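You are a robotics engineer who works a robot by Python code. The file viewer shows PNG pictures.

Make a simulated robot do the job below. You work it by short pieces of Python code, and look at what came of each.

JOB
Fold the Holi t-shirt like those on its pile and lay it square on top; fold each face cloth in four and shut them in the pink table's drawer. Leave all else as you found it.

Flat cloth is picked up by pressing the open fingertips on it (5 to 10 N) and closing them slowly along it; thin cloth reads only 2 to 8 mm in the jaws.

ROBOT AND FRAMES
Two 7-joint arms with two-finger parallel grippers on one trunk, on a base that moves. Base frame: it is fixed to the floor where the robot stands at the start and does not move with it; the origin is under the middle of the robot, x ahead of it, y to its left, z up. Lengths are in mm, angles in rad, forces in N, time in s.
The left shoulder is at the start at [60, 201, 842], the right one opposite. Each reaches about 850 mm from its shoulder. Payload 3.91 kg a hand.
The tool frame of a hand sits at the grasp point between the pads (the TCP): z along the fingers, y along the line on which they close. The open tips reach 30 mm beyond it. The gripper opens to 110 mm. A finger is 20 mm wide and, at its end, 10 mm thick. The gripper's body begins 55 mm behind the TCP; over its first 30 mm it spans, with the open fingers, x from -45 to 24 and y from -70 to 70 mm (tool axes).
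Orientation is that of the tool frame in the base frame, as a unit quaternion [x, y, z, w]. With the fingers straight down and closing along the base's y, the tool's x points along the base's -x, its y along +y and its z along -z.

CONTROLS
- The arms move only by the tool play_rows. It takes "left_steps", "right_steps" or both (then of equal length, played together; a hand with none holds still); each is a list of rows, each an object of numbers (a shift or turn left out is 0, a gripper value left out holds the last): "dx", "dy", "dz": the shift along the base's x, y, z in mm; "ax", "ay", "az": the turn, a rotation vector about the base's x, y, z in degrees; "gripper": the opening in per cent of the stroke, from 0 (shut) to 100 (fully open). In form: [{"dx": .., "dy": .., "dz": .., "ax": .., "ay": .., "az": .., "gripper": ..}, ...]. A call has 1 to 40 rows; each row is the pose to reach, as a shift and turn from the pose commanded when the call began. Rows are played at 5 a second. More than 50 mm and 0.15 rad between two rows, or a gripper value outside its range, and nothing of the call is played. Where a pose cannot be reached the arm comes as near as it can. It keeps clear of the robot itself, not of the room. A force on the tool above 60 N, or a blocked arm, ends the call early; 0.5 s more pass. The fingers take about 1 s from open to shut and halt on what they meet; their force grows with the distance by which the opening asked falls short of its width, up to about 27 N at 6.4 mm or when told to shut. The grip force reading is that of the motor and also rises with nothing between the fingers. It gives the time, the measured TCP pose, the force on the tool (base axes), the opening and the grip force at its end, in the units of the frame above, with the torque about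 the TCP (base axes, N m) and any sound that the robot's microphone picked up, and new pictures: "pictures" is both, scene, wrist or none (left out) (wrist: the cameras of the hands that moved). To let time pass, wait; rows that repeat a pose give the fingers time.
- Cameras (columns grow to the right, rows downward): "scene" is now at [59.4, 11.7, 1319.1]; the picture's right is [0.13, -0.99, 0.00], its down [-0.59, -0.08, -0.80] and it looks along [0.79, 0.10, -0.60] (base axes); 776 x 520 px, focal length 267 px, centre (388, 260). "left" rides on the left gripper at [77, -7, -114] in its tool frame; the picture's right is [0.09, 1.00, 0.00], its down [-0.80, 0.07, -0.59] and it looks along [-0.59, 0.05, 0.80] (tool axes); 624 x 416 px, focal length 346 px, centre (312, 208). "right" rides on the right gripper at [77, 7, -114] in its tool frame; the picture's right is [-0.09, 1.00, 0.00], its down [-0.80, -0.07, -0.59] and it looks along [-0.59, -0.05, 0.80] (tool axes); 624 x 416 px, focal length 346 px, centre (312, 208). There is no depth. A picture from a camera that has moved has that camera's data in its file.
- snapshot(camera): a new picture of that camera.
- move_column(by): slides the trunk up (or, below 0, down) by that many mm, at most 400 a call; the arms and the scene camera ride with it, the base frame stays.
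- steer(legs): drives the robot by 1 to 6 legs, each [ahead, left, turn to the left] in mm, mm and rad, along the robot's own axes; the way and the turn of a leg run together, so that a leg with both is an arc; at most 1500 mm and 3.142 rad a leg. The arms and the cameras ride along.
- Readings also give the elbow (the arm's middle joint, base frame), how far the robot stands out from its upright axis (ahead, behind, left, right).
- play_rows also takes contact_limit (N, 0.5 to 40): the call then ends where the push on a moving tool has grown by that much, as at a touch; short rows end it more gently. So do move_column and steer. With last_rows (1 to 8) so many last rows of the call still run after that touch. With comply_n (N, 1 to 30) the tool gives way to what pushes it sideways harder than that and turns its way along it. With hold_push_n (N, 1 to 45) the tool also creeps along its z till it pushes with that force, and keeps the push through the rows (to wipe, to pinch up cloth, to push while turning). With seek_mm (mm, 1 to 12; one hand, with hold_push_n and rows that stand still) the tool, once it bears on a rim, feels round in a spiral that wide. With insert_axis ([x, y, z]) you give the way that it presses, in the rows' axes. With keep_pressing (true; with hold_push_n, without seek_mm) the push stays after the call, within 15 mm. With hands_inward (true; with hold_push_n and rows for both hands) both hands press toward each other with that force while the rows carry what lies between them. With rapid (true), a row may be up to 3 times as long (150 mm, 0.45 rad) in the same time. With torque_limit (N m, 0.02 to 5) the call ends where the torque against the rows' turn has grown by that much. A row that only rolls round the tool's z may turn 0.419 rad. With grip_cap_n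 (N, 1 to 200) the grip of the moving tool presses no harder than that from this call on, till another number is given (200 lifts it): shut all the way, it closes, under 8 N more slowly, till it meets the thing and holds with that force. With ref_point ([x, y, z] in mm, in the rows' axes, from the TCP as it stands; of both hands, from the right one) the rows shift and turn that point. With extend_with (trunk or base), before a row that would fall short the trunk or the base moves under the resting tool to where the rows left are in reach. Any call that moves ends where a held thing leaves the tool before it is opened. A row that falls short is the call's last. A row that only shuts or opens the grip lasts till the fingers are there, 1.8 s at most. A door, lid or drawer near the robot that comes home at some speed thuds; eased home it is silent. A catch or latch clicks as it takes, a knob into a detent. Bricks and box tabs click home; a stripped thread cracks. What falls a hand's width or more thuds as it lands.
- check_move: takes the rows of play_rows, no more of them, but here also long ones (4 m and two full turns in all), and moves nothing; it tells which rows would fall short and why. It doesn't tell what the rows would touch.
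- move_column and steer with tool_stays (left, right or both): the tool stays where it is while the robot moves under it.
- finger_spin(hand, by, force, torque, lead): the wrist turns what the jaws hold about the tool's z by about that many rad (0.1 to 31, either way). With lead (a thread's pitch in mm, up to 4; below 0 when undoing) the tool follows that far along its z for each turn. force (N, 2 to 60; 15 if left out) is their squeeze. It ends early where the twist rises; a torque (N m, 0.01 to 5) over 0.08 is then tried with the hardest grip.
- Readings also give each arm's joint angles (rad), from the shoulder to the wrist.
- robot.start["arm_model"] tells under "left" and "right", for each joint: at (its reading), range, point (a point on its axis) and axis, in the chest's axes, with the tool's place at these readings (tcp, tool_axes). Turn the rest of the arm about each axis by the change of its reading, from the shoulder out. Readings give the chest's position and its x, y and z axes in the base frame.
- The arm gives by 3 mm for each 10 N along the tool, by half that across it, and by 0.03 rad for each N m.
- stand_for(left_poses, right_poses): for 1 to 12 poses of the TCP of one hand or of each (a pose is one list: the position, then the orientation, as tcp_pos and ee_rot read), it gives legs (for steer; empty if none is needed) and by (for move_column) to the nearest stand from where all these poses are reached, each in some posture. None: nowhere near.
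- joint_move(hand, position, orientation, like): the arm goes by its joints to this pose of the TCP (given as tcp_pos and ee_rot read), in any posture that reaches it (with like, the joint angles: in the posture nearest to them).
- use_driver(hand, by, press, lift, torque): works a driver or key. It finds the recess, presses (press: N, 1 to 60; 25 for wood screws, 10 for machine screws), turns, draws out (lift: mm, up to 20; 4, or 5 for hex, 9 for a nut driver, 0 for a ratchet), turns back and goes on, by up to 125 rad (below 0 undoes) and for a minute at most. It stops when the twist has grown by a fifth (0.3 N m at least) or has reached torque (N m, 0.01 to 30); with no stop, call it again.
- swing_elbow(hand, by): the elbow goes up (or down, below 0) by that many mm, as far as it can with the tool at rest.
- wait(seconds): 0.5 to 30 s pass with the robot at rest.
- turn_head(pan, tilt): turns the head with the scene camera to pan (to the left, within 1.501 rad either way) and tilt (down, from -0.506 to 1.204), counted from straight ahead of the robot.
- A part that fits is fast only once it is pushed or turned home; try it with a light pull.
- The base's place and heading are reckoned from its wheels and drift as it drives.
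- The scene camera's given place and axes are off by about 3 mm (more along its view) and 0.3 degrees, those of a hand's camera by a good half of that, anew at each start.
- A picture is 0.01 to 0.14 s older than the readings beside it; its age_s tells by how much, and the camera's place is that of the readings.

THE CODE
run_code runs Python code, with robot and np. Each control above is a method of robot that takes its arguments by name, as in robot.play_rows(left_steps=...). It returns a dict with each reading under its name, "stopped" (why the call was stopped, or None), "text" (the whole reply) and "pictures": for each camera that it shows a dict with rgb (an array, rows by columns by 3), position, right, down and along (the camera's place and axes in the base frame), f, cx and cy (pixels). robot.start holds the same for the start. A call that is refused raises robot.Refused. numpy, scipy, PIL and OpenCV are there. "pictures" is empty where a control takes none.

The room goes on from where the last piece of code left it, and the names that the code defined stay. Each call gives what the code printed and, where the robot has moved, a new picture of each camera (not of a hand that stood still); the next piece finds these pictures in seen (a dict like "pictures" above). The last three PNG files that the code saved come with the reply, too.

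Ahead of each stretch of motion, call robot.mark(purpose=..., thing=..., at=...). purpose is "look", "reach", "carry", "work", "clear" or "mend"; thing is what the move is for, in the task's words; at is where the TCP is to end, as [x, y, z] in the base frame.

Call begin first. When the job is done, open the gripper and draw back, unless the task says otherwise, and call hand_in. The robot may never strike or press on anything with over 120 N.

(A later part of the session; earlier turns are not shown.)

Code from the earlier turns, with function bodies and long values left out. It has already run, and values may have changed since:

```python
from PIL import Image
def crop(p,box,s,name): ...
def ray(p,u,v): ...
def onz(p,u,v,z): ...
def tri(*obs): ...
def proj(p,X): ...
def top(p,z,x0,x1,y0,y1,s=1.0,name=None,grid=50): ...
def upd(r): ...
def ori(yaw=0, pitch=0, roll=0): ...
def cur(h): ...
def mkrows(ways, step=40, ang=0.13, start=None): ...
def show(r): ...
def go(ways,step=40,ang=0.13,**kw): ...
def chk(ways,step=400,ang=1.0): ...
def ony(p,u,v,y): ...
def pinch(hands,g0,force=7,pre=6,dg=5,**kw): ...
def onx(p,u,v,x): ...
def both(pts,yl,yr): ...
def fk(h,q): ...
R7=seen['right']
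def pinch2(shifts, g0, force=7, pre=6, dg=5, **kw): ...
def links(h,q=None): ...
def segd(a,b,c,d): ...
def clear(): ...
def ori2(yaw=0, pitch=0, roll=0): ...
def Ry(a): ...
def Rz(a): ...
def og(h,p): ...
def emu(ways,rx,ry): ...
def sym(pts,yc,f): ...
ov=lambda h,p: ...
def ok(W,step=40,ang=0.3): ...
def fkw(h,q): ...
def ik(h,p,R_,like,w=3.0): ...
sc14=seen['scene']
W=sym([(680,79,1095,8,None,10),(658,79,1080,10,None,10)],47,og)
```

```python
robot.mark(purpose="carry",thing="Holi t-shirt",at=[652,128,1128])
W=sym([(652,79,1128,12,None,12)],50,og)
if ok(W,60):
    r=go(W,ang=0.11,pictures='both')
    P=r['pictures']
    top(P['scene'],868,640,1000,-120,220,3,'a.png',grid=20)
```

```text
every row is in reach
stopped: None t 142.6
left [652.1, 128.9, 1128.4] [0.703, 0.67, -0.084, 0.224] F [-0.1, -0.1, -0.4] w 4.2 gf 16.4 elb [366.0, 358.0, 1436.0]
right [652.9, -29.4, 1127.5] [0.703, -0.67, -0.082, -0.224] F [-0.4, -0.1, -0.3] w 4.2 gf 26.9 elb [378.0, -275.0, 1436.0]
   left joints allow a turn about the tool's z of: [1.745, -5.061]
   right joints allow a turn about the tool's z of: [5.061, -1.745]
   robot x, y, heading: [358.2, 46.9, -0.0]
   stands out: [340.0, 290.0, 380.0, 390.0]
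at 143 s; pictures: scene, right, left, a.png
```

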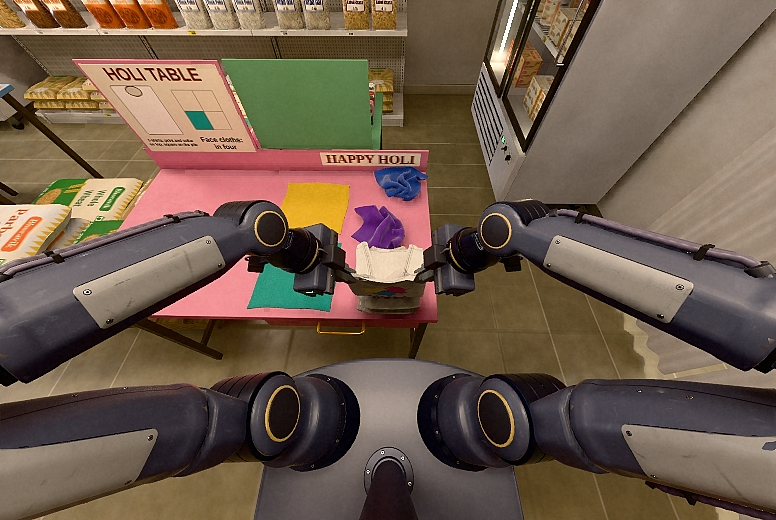

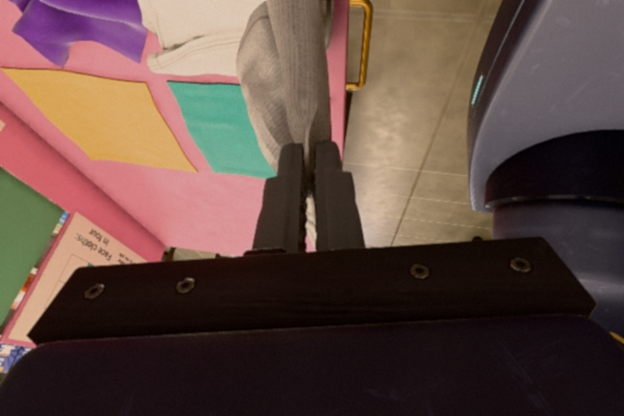

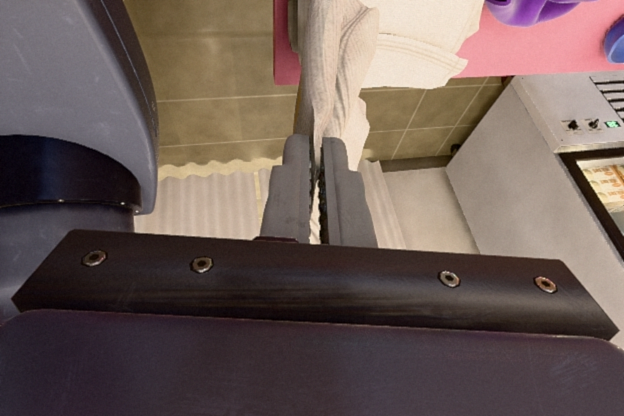

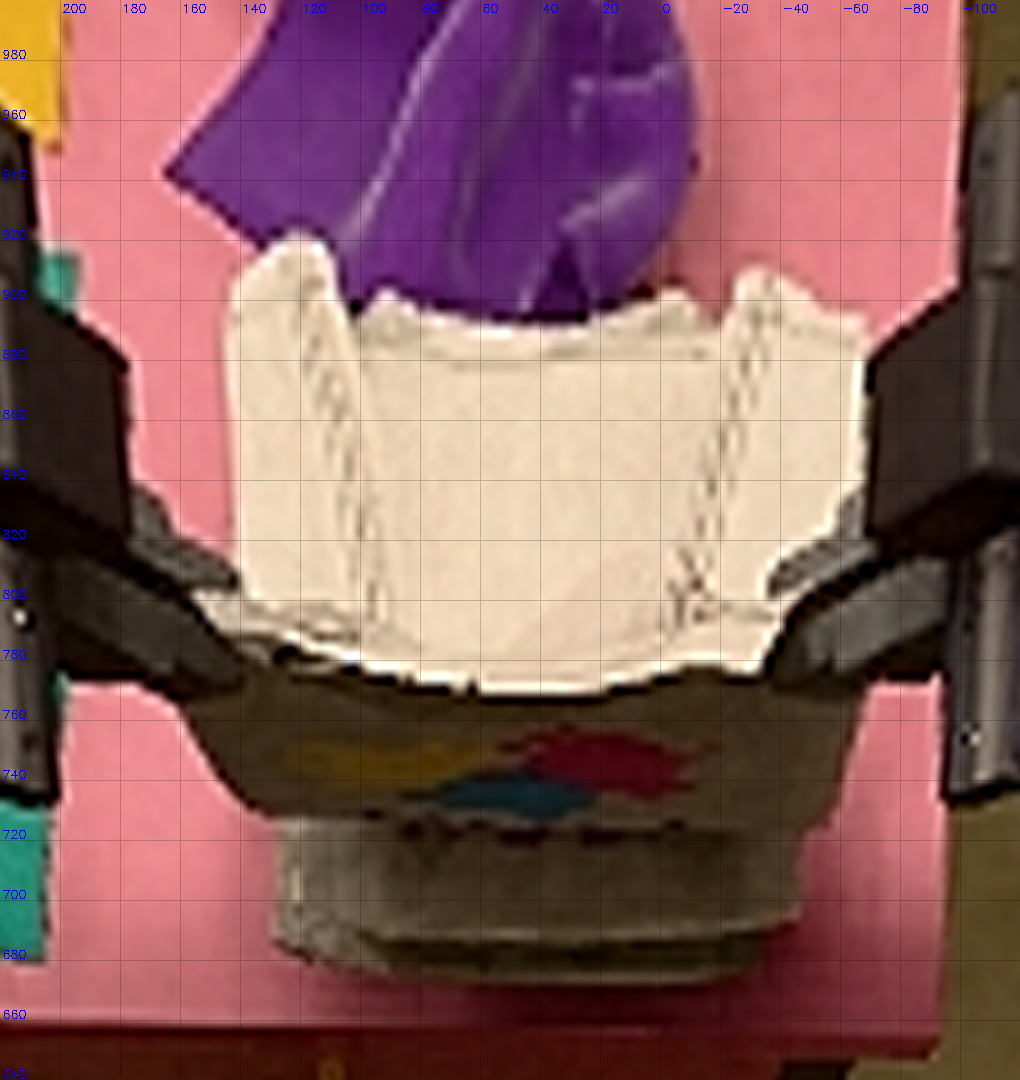

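```python
robot.mark(purpose="work",thing="Holi t-shirt",at=[868,119,925])
def sym2(pts):
    # x, centre y, z left, z right, pitch, grip, step
    return {h:[([p[0],p[1]+s*79,p[2] if s>0 else p[3]],og(h,p[4]),p[5],p[6]) for p in pts] for h,s in(('left',1),('right',-1))}
W=sym2([(664,47,1078,1078,8,None,14),(715,45,1066,1066,-4,None,16),(778,42,1045,1045,-18,None,18),(828,40,1003,1003,-29,None,18),(858,40,958,958,-36,None,14),(868,40,928,928,-38,None,10)])
if ok(W,60):
    r=go(W,ang=0.11,pictures='both')
    P=r['pictures']
    top(P['scene'],880,640,1000,-120,220,3,'a.png',grid=20)
```

```text
every row is in reach
stopped: None t 148.7
left [868.4, 118.8, 927.4] [0.605, 0.703, -0.367, -0.078] F [-0.4, 0.1, 0.3] w 4.1 gf 15.9 elb [730.0, 311.0, 1233.0]
right [868.2, -38.8, 927.7] [-0.603, 0.702, 0.37, -0.081] F [-0.2, 0.4, -0.2] w 4.1 gf 27.1 elb [730.0, -221.0, 1237.0]
   left joints allow a turn about the tool's z of: [2.094, -4.712]
   right joints allow a turn about the tool's z of: [4.712, -2.094]
   robot x, y, heading: [358.2, 46.9, -0.0]
   stands out: [680.0, 290.0, 340.0, 340.0]
at 149 s; pictures: scene, right, left, a.png
```

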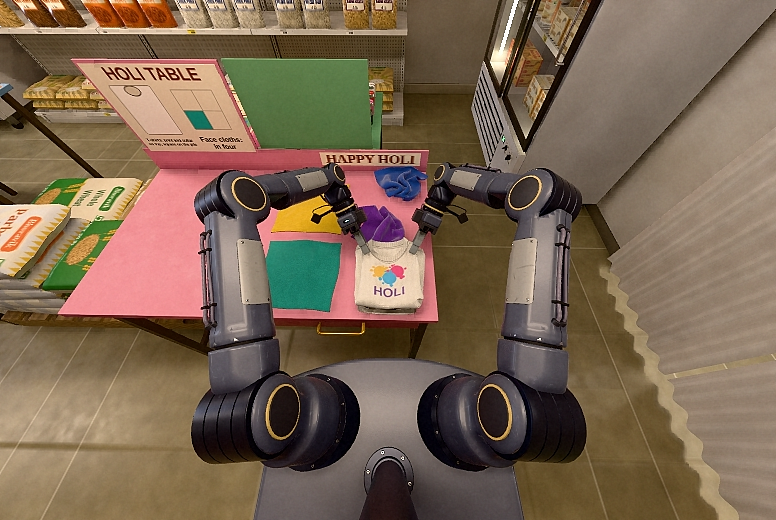

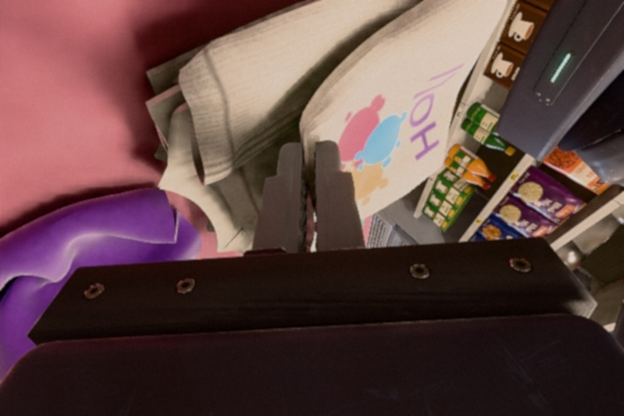

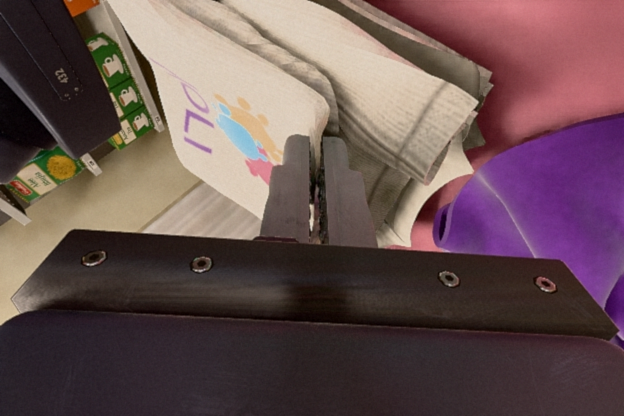

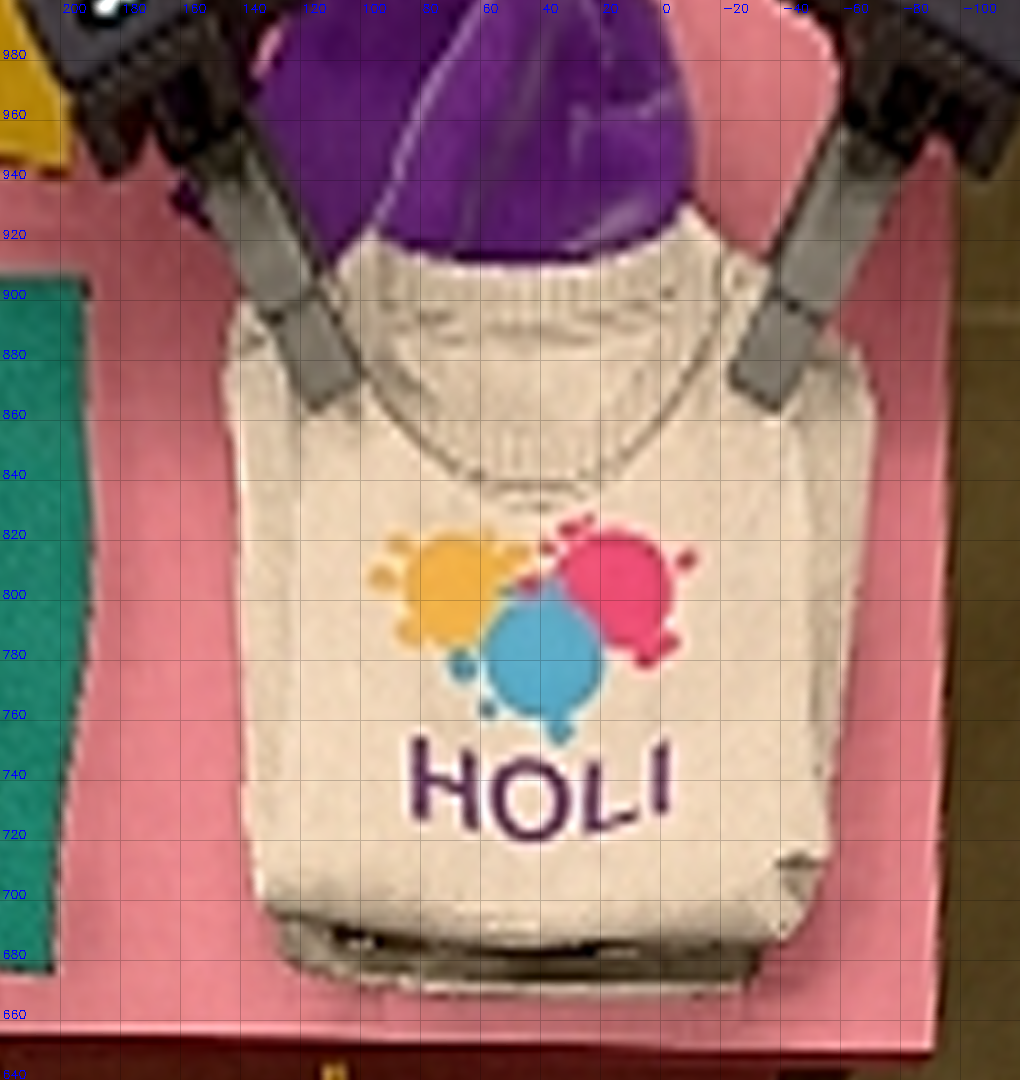

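```python
sc15,L15,R15=P['scene'],P['left'],P['right']
def scpt(x,y,z=880,p=None): return proj(p or sc15,[x,y,z])
print('blue',tri((sc15,*scpt(780,39)),(L15,236,132),(R15,381,138)))
print('O',tri((sc15,*scpt(733,43)),(L15,195,109),(R15,422,117)))
print('yellow',tri((sc15,*scpt(804,68)),(R15,371,175)))
print('pink',tri((sc15,*scpt(804,15)),(L15,260,174)))
crop(L15,(260,0,540,260),4,'a.png'); crop(R15,(110,0,400,260),4,'b.png')
```

```text
blue (array([774.34,  41.4 , 886.81]), [np.float64(2.886473868731101), np.float64(3.2144728074229363), np.float64(1.298133102600913)])
O (array([733.05,  44.03, 890.05]), [np.float64(4.494435699074866), np.float64(2.362947632225724), np.float64(3.890249926536237)])
yellow (array([792.81,  66.09, 895.23]), [np.float64(2.441122699277819), np.float64(2.441122699277884)])
pink (array([796.75,  16.34, 889.83]), [np.float64(1.5987859981635304), np.float64(1.598785998163578)])
at 149 s; pictures: a.png, b.png
```

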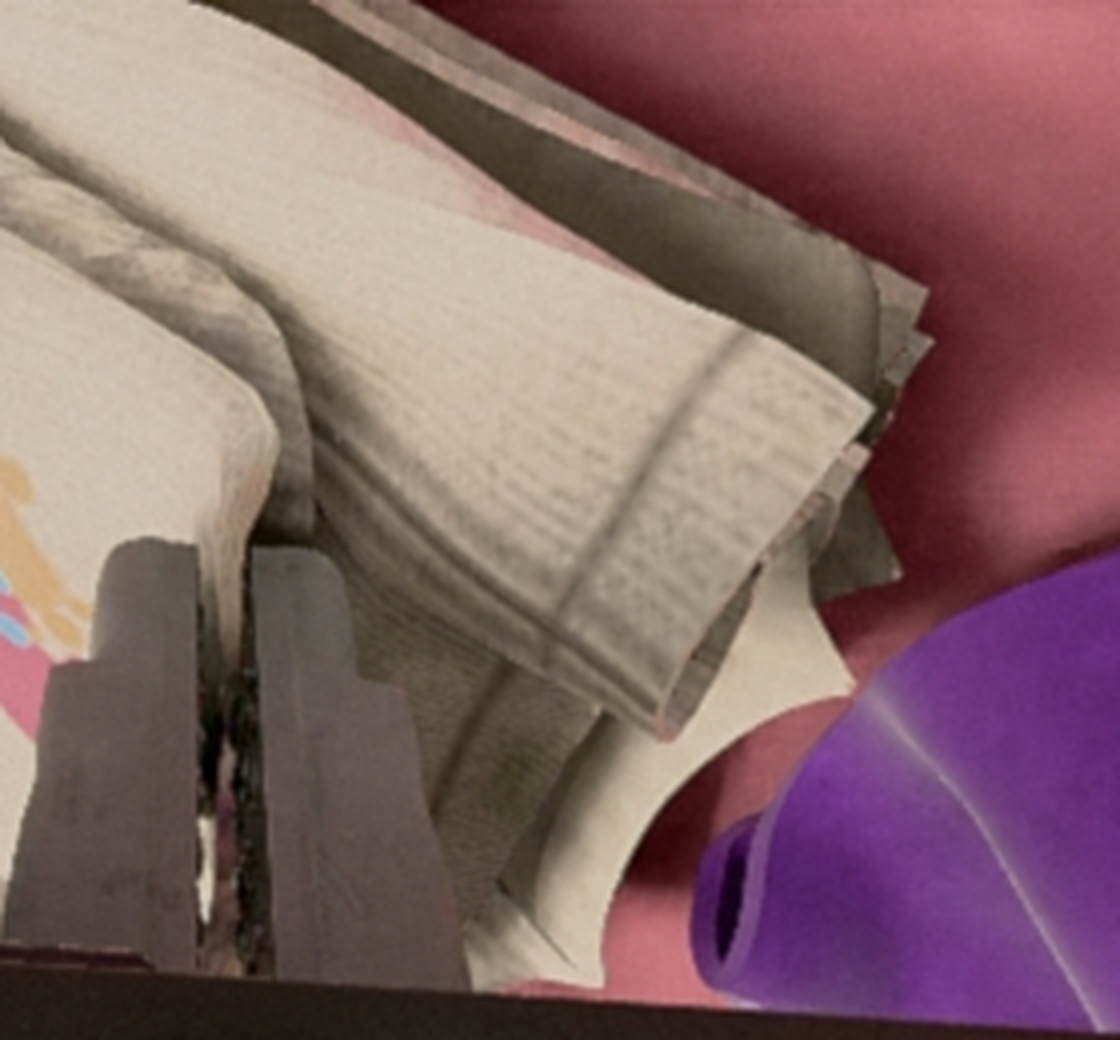

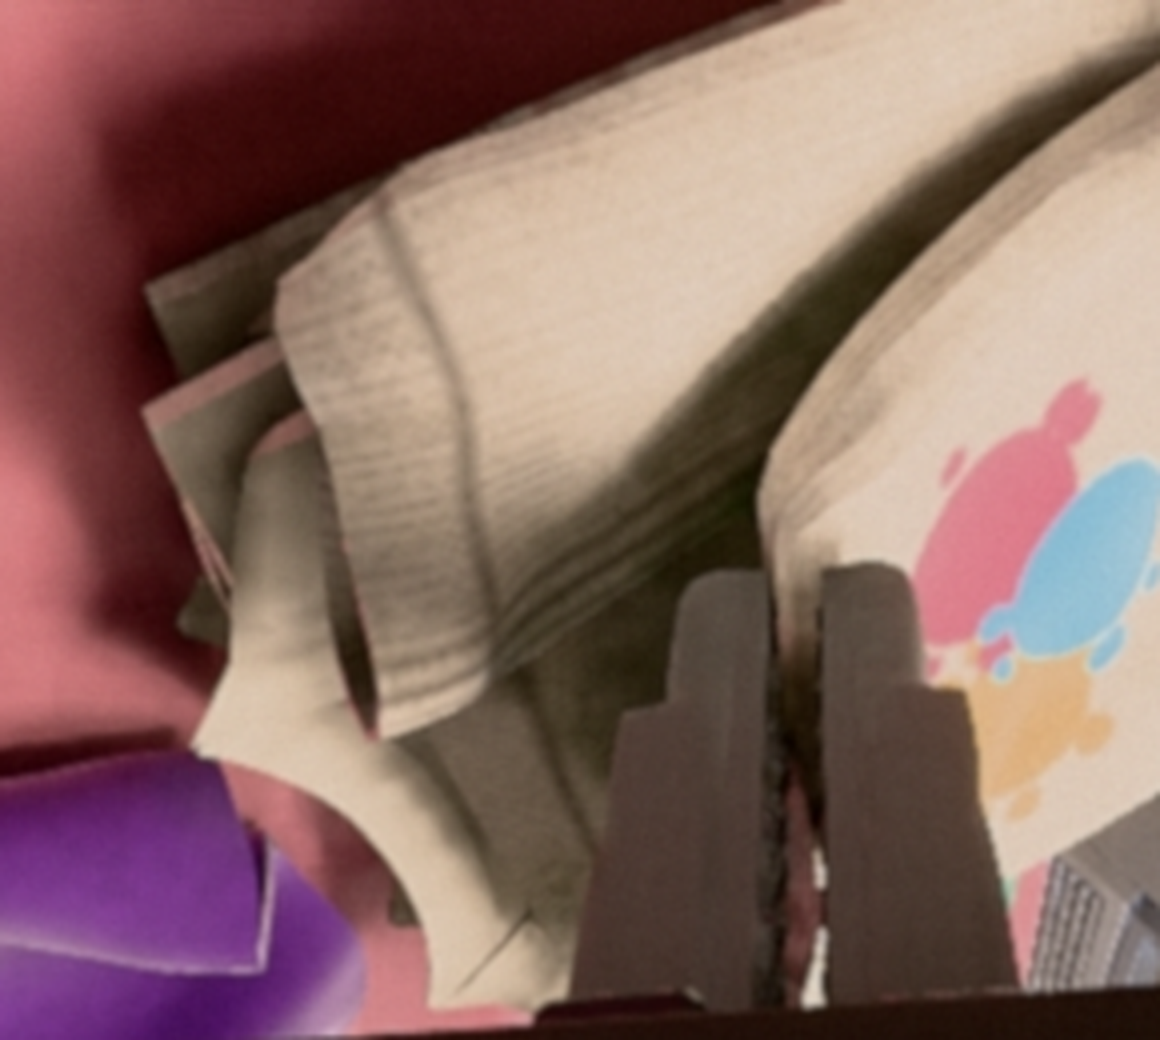

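```python
robot.mark(purpose="work",thing="Holi t-shirt",at=[872,-10,899])
def sym3(pts):
    # x, y left, y right, z left, z right, pitch, grip, step
    return {h:[([p[0],p[1] if s>0 else p[2],p[3] if s>0 else p[4]],og(h,p[5]),p[6],p[7]) for p in pts] for h,s in(('left',1),('right',-1))}
W=sym3([(872,101,-56,926,918,-38,None,10),(872,102,-53,922,899,-38,None,7),(872,144,-11,922,899,-38,None,8)])
if ok(W,60):
    r=go(W,ang=0.11,pictures='both')
    P=r['pictures']
    top(P['scene'],875,640,1000,-120,220,3,'a.png',grid=20)
```

```text
every row is in reach
stopped: None t 152.6
left [872.5, 144.0, 922.7] [0.604, 0.702, -0.369, -0.081] F [-0.5, 0.0, 0.2] w 4.1 gf 16.1 elb [730.0, 322.0, 1227.0]
right [871.9, -11.2, 899.4] [-0.604, 0.702, 0.369, -0.077] F [-0.5, -0.2, 0.0] w 4.1 gf 27.5 elb [740.0, -203.0, 1215.0]
   left joints allow a turn about the tool's z of: [2.094, -4.712]
   right joints allow a turn about the tool's z of: [4.712, -2.094]
   robot x, y, heading: [358.2, 46.9, -0.0]
   stands out: [680.0, 290.0, 350.0, 320.0]
at 153 s; pictures: scene, right, left, a.png
```

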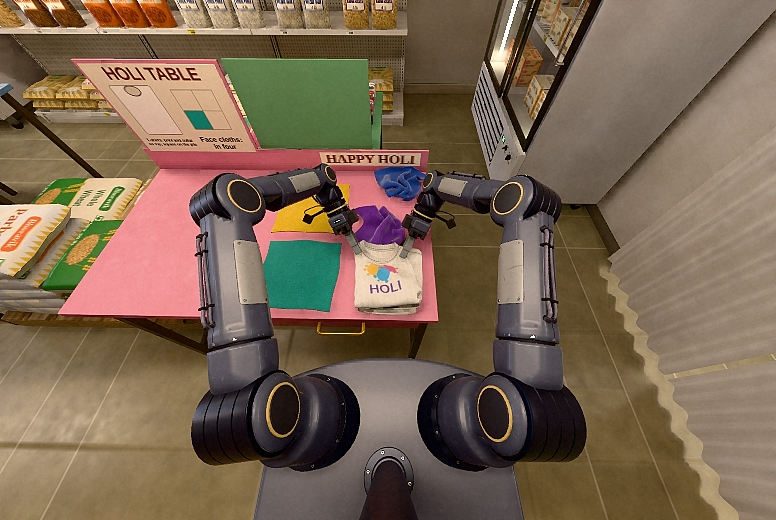

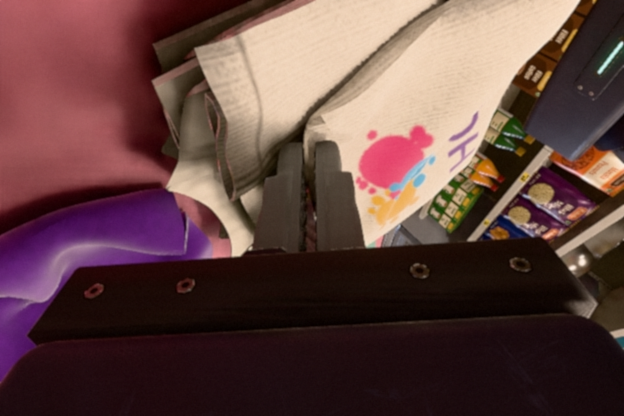

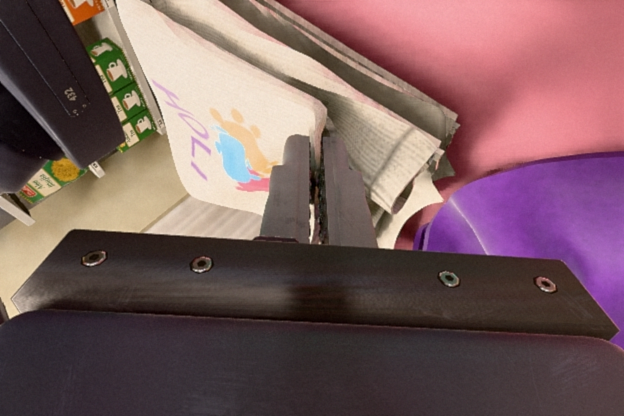

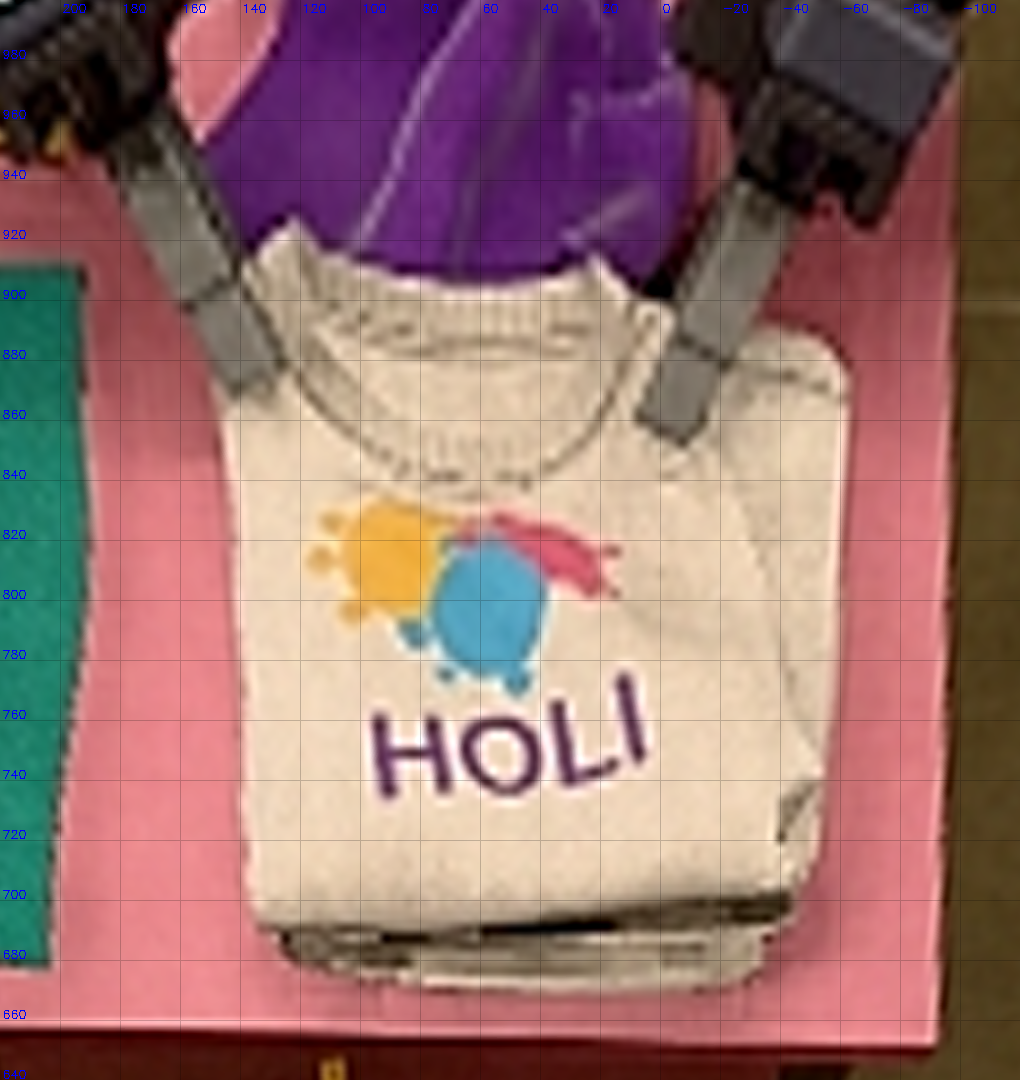

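```python
robot.mark(purpose="work",thing="Holi t-shirt",at=[866,119,918])
W=sym3([(866,140,-18,915,918,-38,None,8),(866,136,-19,898,922,-38,None,7),(864,96,-59,898,922,-38,None,8),(852,100,-58,935,940,-36,None,12),(825,119,-39,990,990,-28,None,16),(850,119,-39,960,960,-34,None,12),(864,119,-39,925,925,-40,None,10)])
if ok(W,60):
    r=go(W,ang=0.11,pictures='both')
    P=r['pictures']
    top(P['scene'],875,640,1000,-120,220,3,'a.png',grid=20)
```

```text
every row is in reach
stopped: None t 160.0
left [863.3, 119.2, 924.8] [0.595, 0.701, -0.381, -0.093] F [-0.6, 0.3, 0.1] w 4.1 gf 16.5 elb [732.0, 312.0, 1227.0]
right [863.5, -39.1, 925.0] [-0.596, 0.701, 0.38, -0.093] F [-0.2, 0.1, 0.0] w 4.1 gf 27.1 elb [731.0, -222.0, 1232.0]
   left joints allow a turn about the tool's z of: [2.094, -4.712]
   right joints allow a turn about the tool's z of: [4.712, -2.094]
   robot x, y, heading: [358.2, 46.9, -0.0]
   stands out: [680.0, 290.0, 340.0, 340.0]
at 160 s; pictures: scene, right, left, a.png
```

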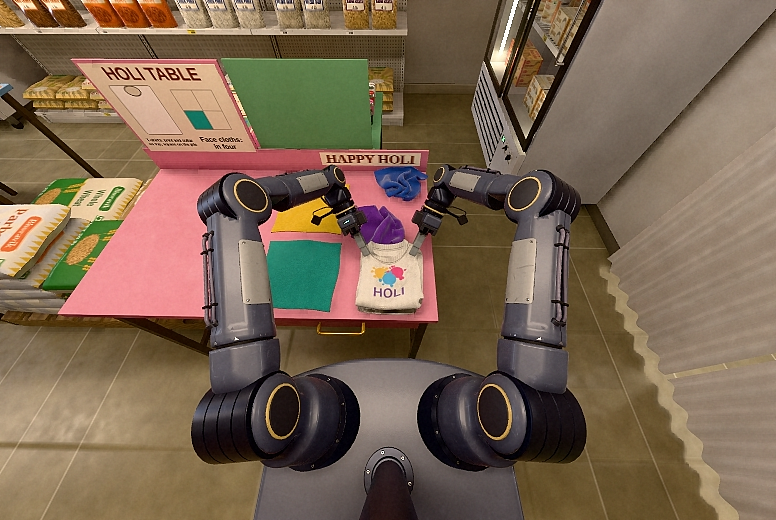

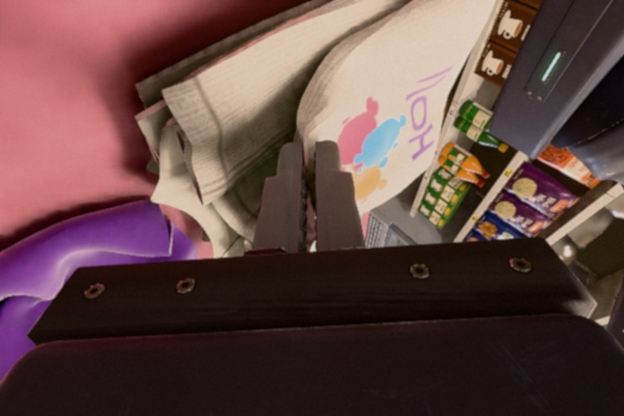

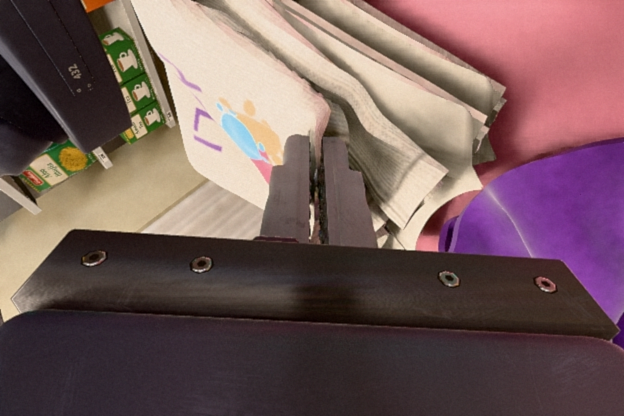

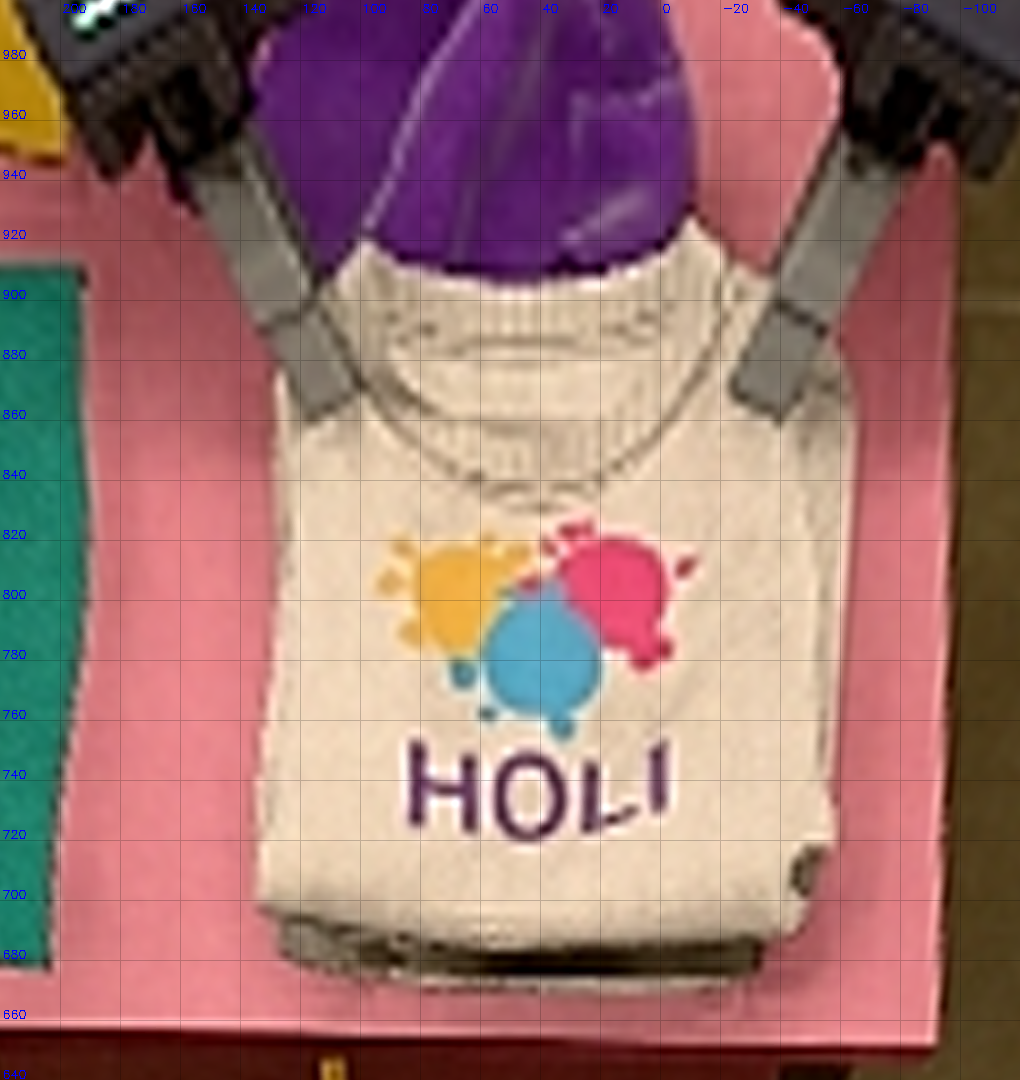

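```python
robot.mark(purpose="clear",thing="Holi t-shirt",at=[860,230,1010])
W=sym3([(867,120,-38,919,919,-44,None,5),(867,120,-38,919.5,919.5,-44,15,5),(867,120,-38,920,920,-44,15,5),(867,120,-38,920.5,920.5,-44,15,5),(867,120,-38,921,921,-44,15,5),(890,150,-68,926,926,-44,15,8),(900,175,-93,960,960,-38,15,20),(860,230,-148,1030,1030,-15,15,30)])
if ok(W,60):
    r=go(W,ang=0.12,pictures='both')
    P=r['pictures']
    top(P['scene'],878,640,1000,-120,220,3,'a.png',grid=20)
    crop(P['scene'],(335,150,455,330),6,'b.png')
```

```text
every row is in reach
stopped: None t 164.6
left [860.3, 229.7, 1029.8] [0.664, 0.707, -0.238, 0.062] F [-0.2, 0.0, 0.2] w 16.1 gf 0.1 elb [631.0, 384.0, 1344.0]
right [859.9, -147.9, 1029.8] [-0.663, 0.706, 0.24, 0.063] F [-0.3, 0.1, -0.5] w 16.1 gf 0.1 elb [630.0, -293.0, 1348.0]
   left joints allow a turn about the tool's z of: [2.094, -5.061]
   right joints allow a turn about the tool's z of: [5.236, -2.094]
   robot x, y, heading: [358.1, 46.9, -0.0]
   stands out: [600.0, 290.0, 410.0, 410.0]
at 165 s; pictures: scene, right, left, a.png, b.png
```

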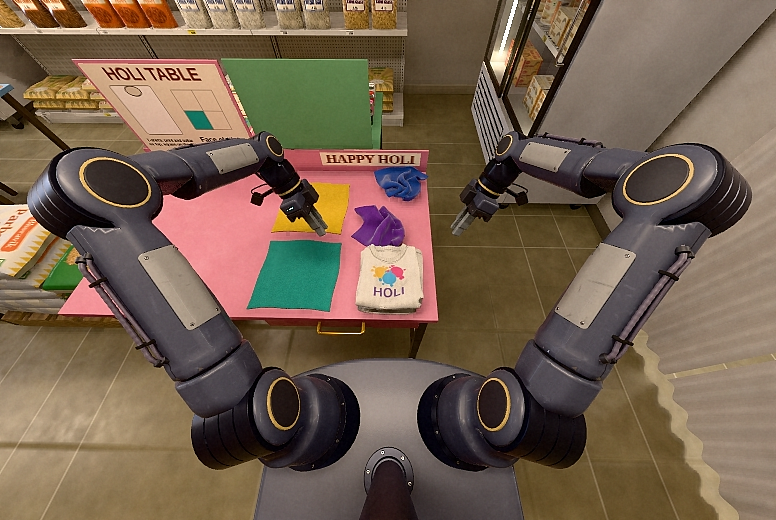

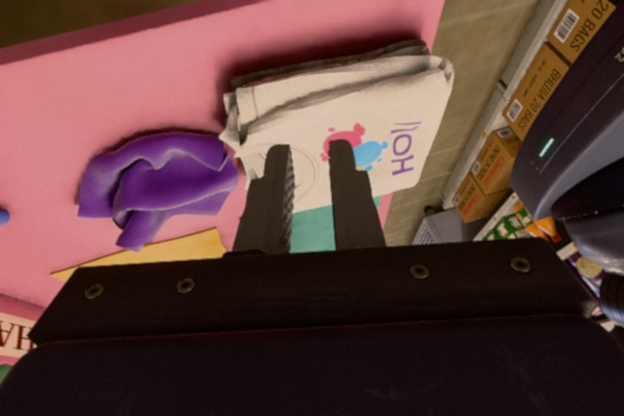

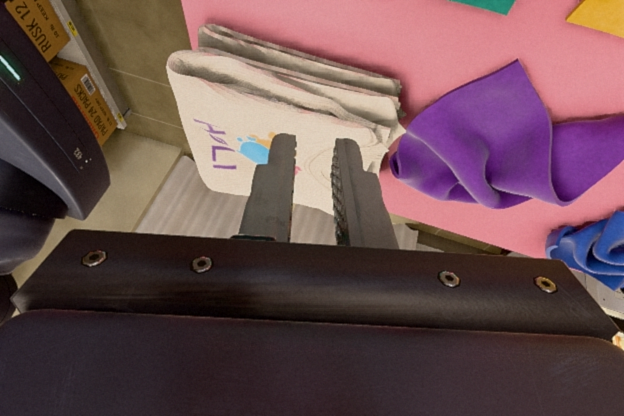

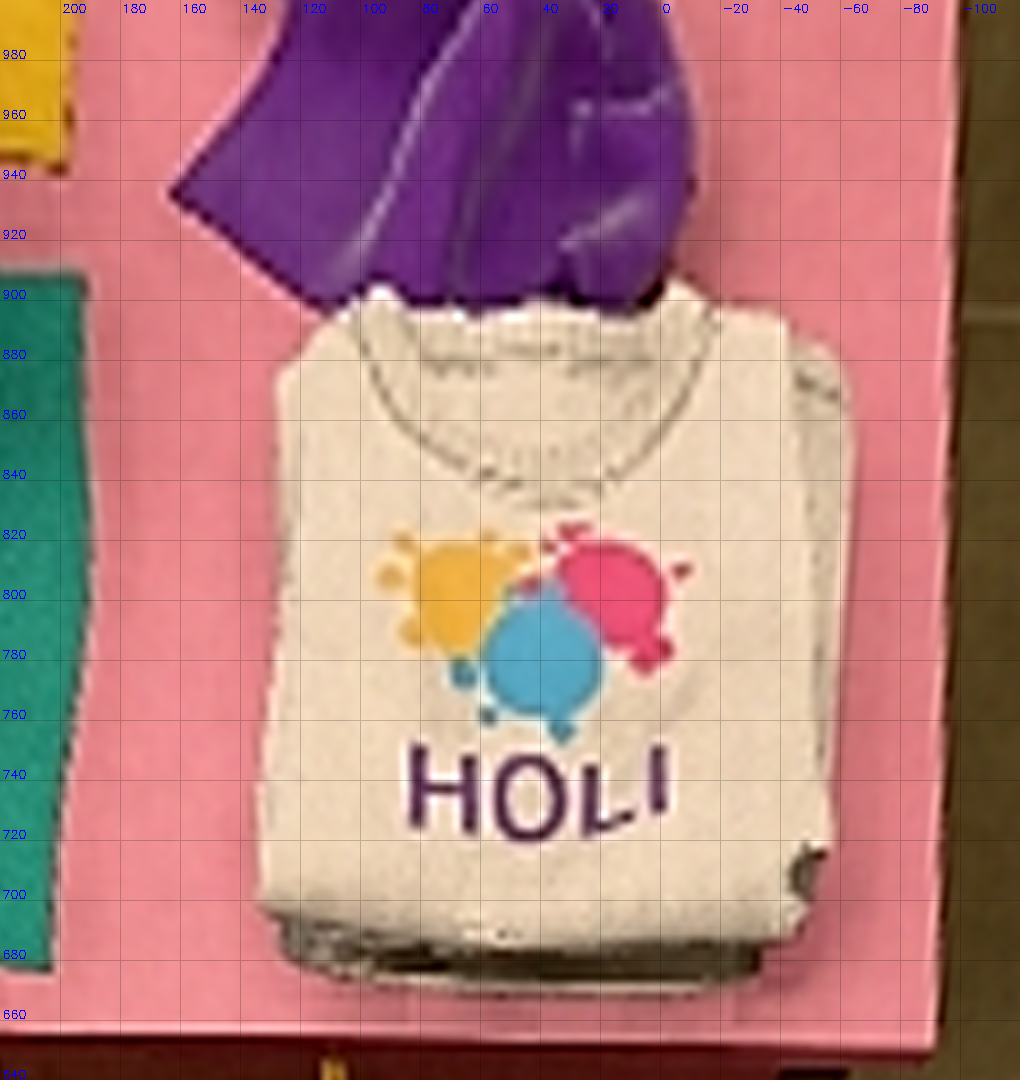

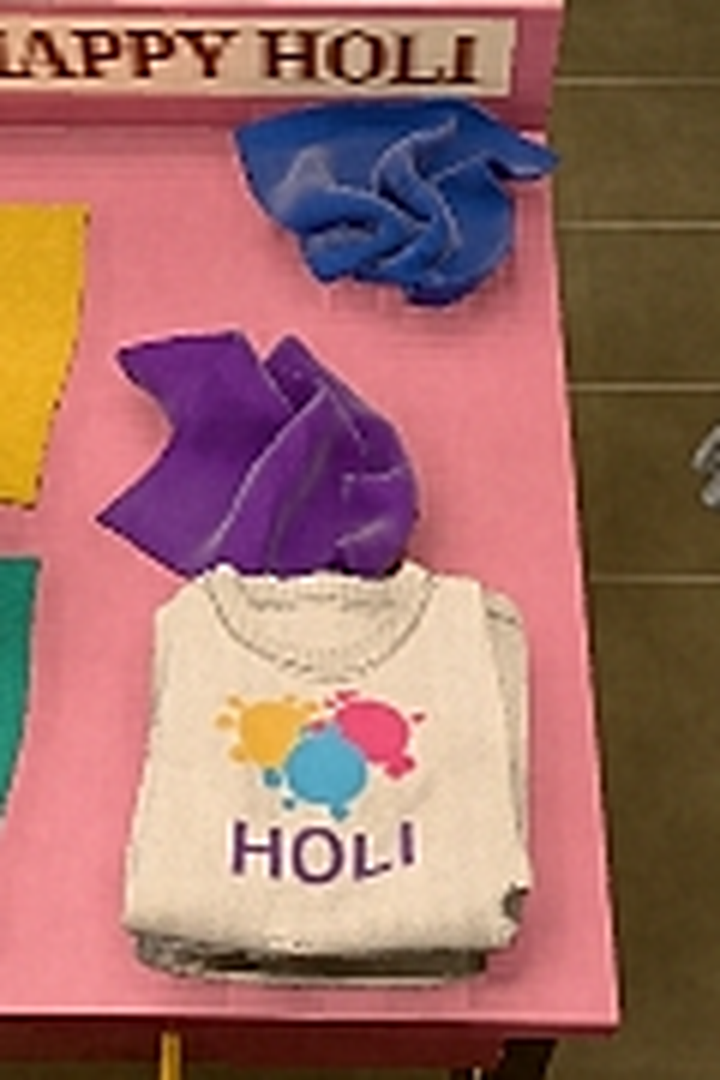

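```python
crop(P['left'],(380,0,624,300),4,'a.png')
crop(L15,(430,100,624,300),5,'b.png')
crop(R7 if False else P['right'],(60,110,260,280),5,'c.png')
```

```text
at 165 s; pictures: a.png, b.png, c.png
```

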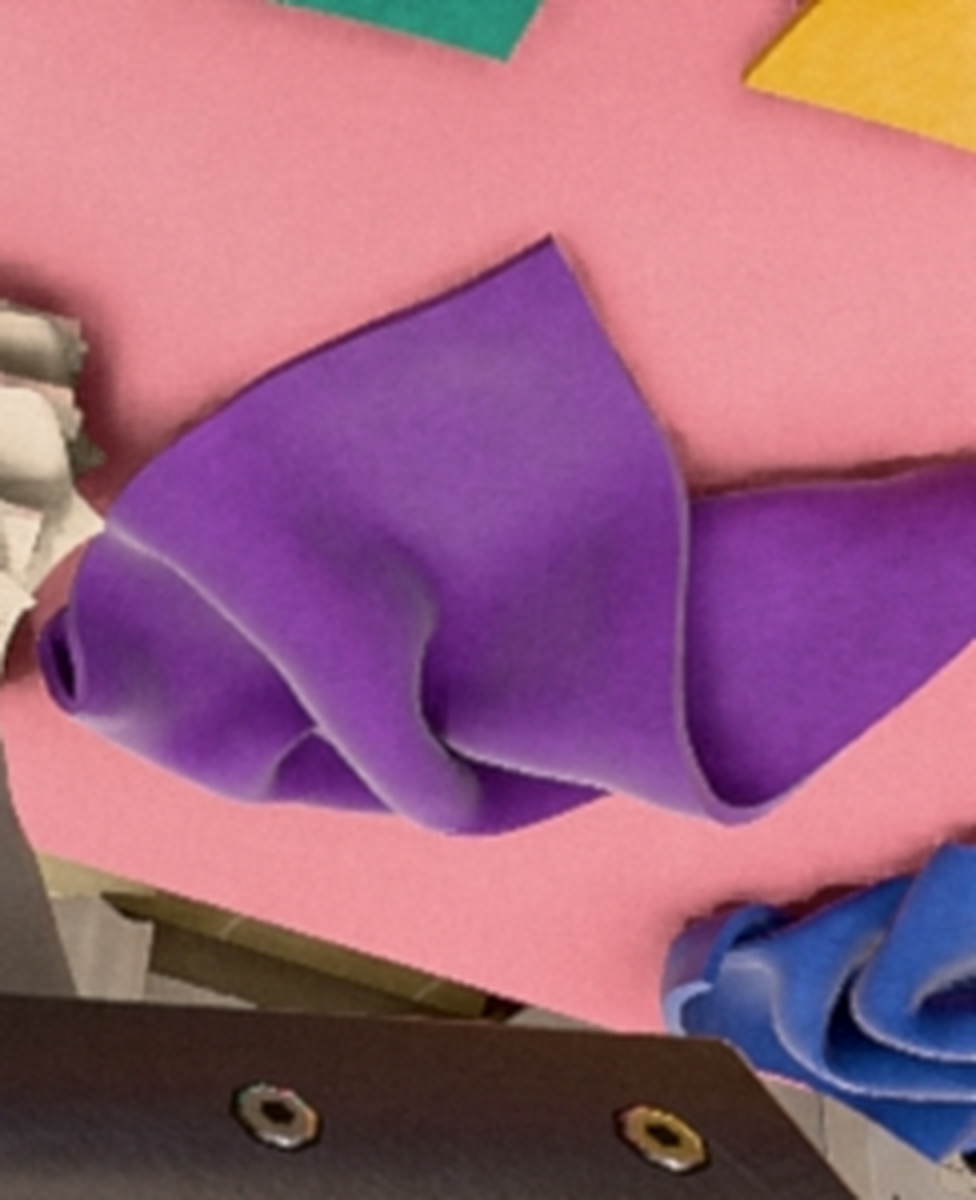

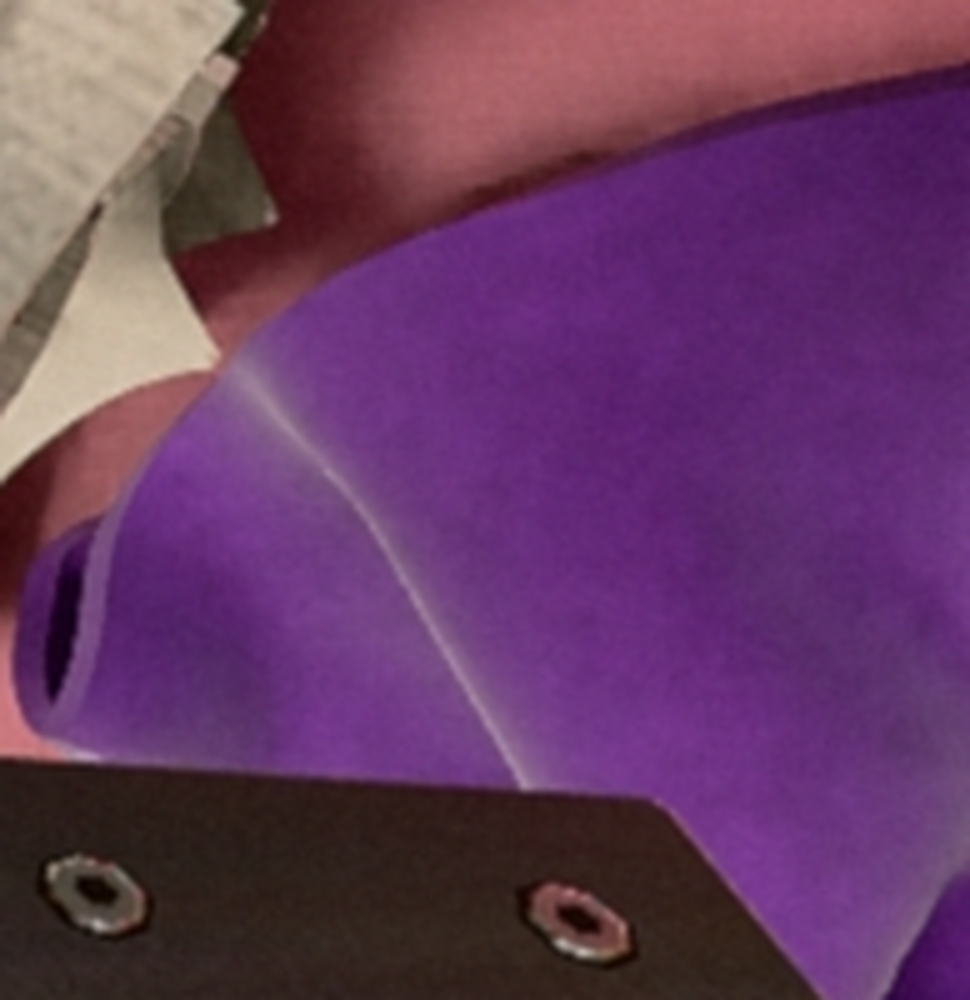

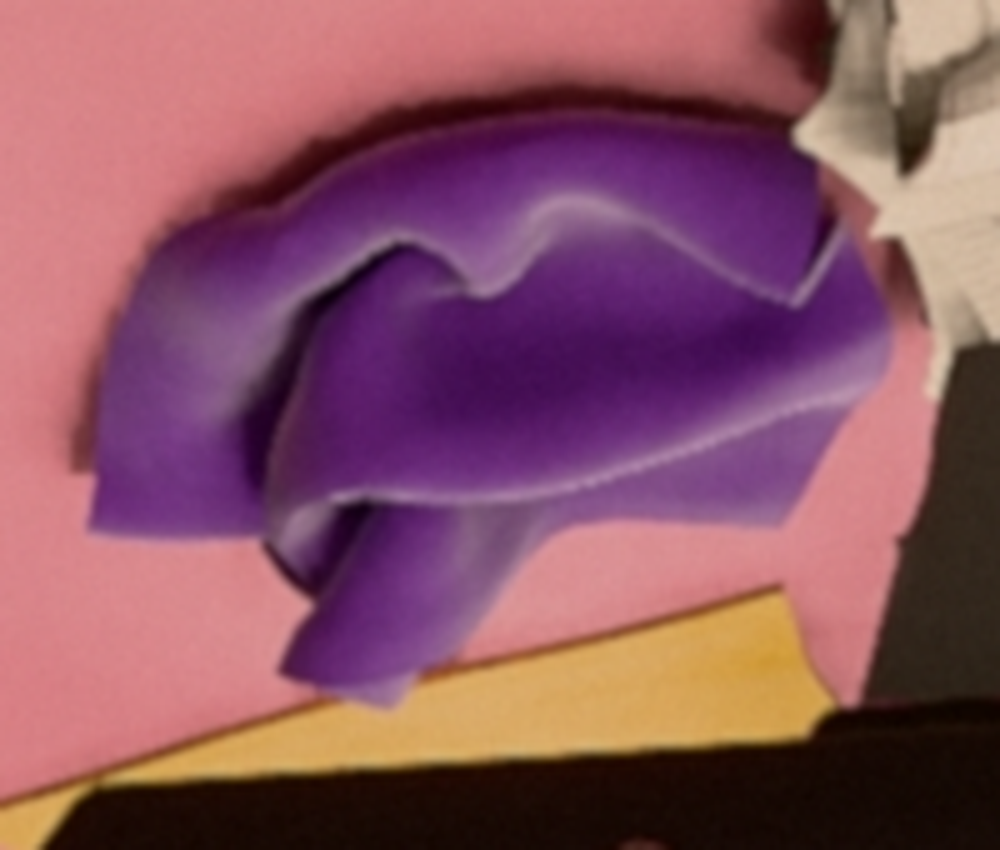

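```python
sc16=P['scene'];L16=P['left'];R16=P['right']
robot.mark(purpose="reach",thing="face cloth",at=[920,520,1030])
r=upd(robot.steer(legs=[[62,290,0.0]])); show(r)
sc17=r['pictures']['scene']
top(sc17,824,660,1360,-120,560,1.6,'a.png',grid=20);
```

```text
stopped: None t 166.9
left [922.6, 520.3, 1029.5] [0.662, 0.707, -0.239, 0.061] F [-0.4, 0.2, 0.0] w 16.1 gf 0.0 elb [693.0, 674.0, 1345.0]
right [923.8, 142.9, 1030.3] [-0.664, 0.706, 0.24, 0.06] F [-0.3, 0.4, -0.1] w 16.1 gf 0.0 elb [694.0, -2.0, 1348.0]
   robot x, y, heading: [416.7, 330.7, -0.001]
   stands out: [600.0, 290.0, 410.0, 400.0]
at 167 s; pictures: scene, right, left, a.png
```

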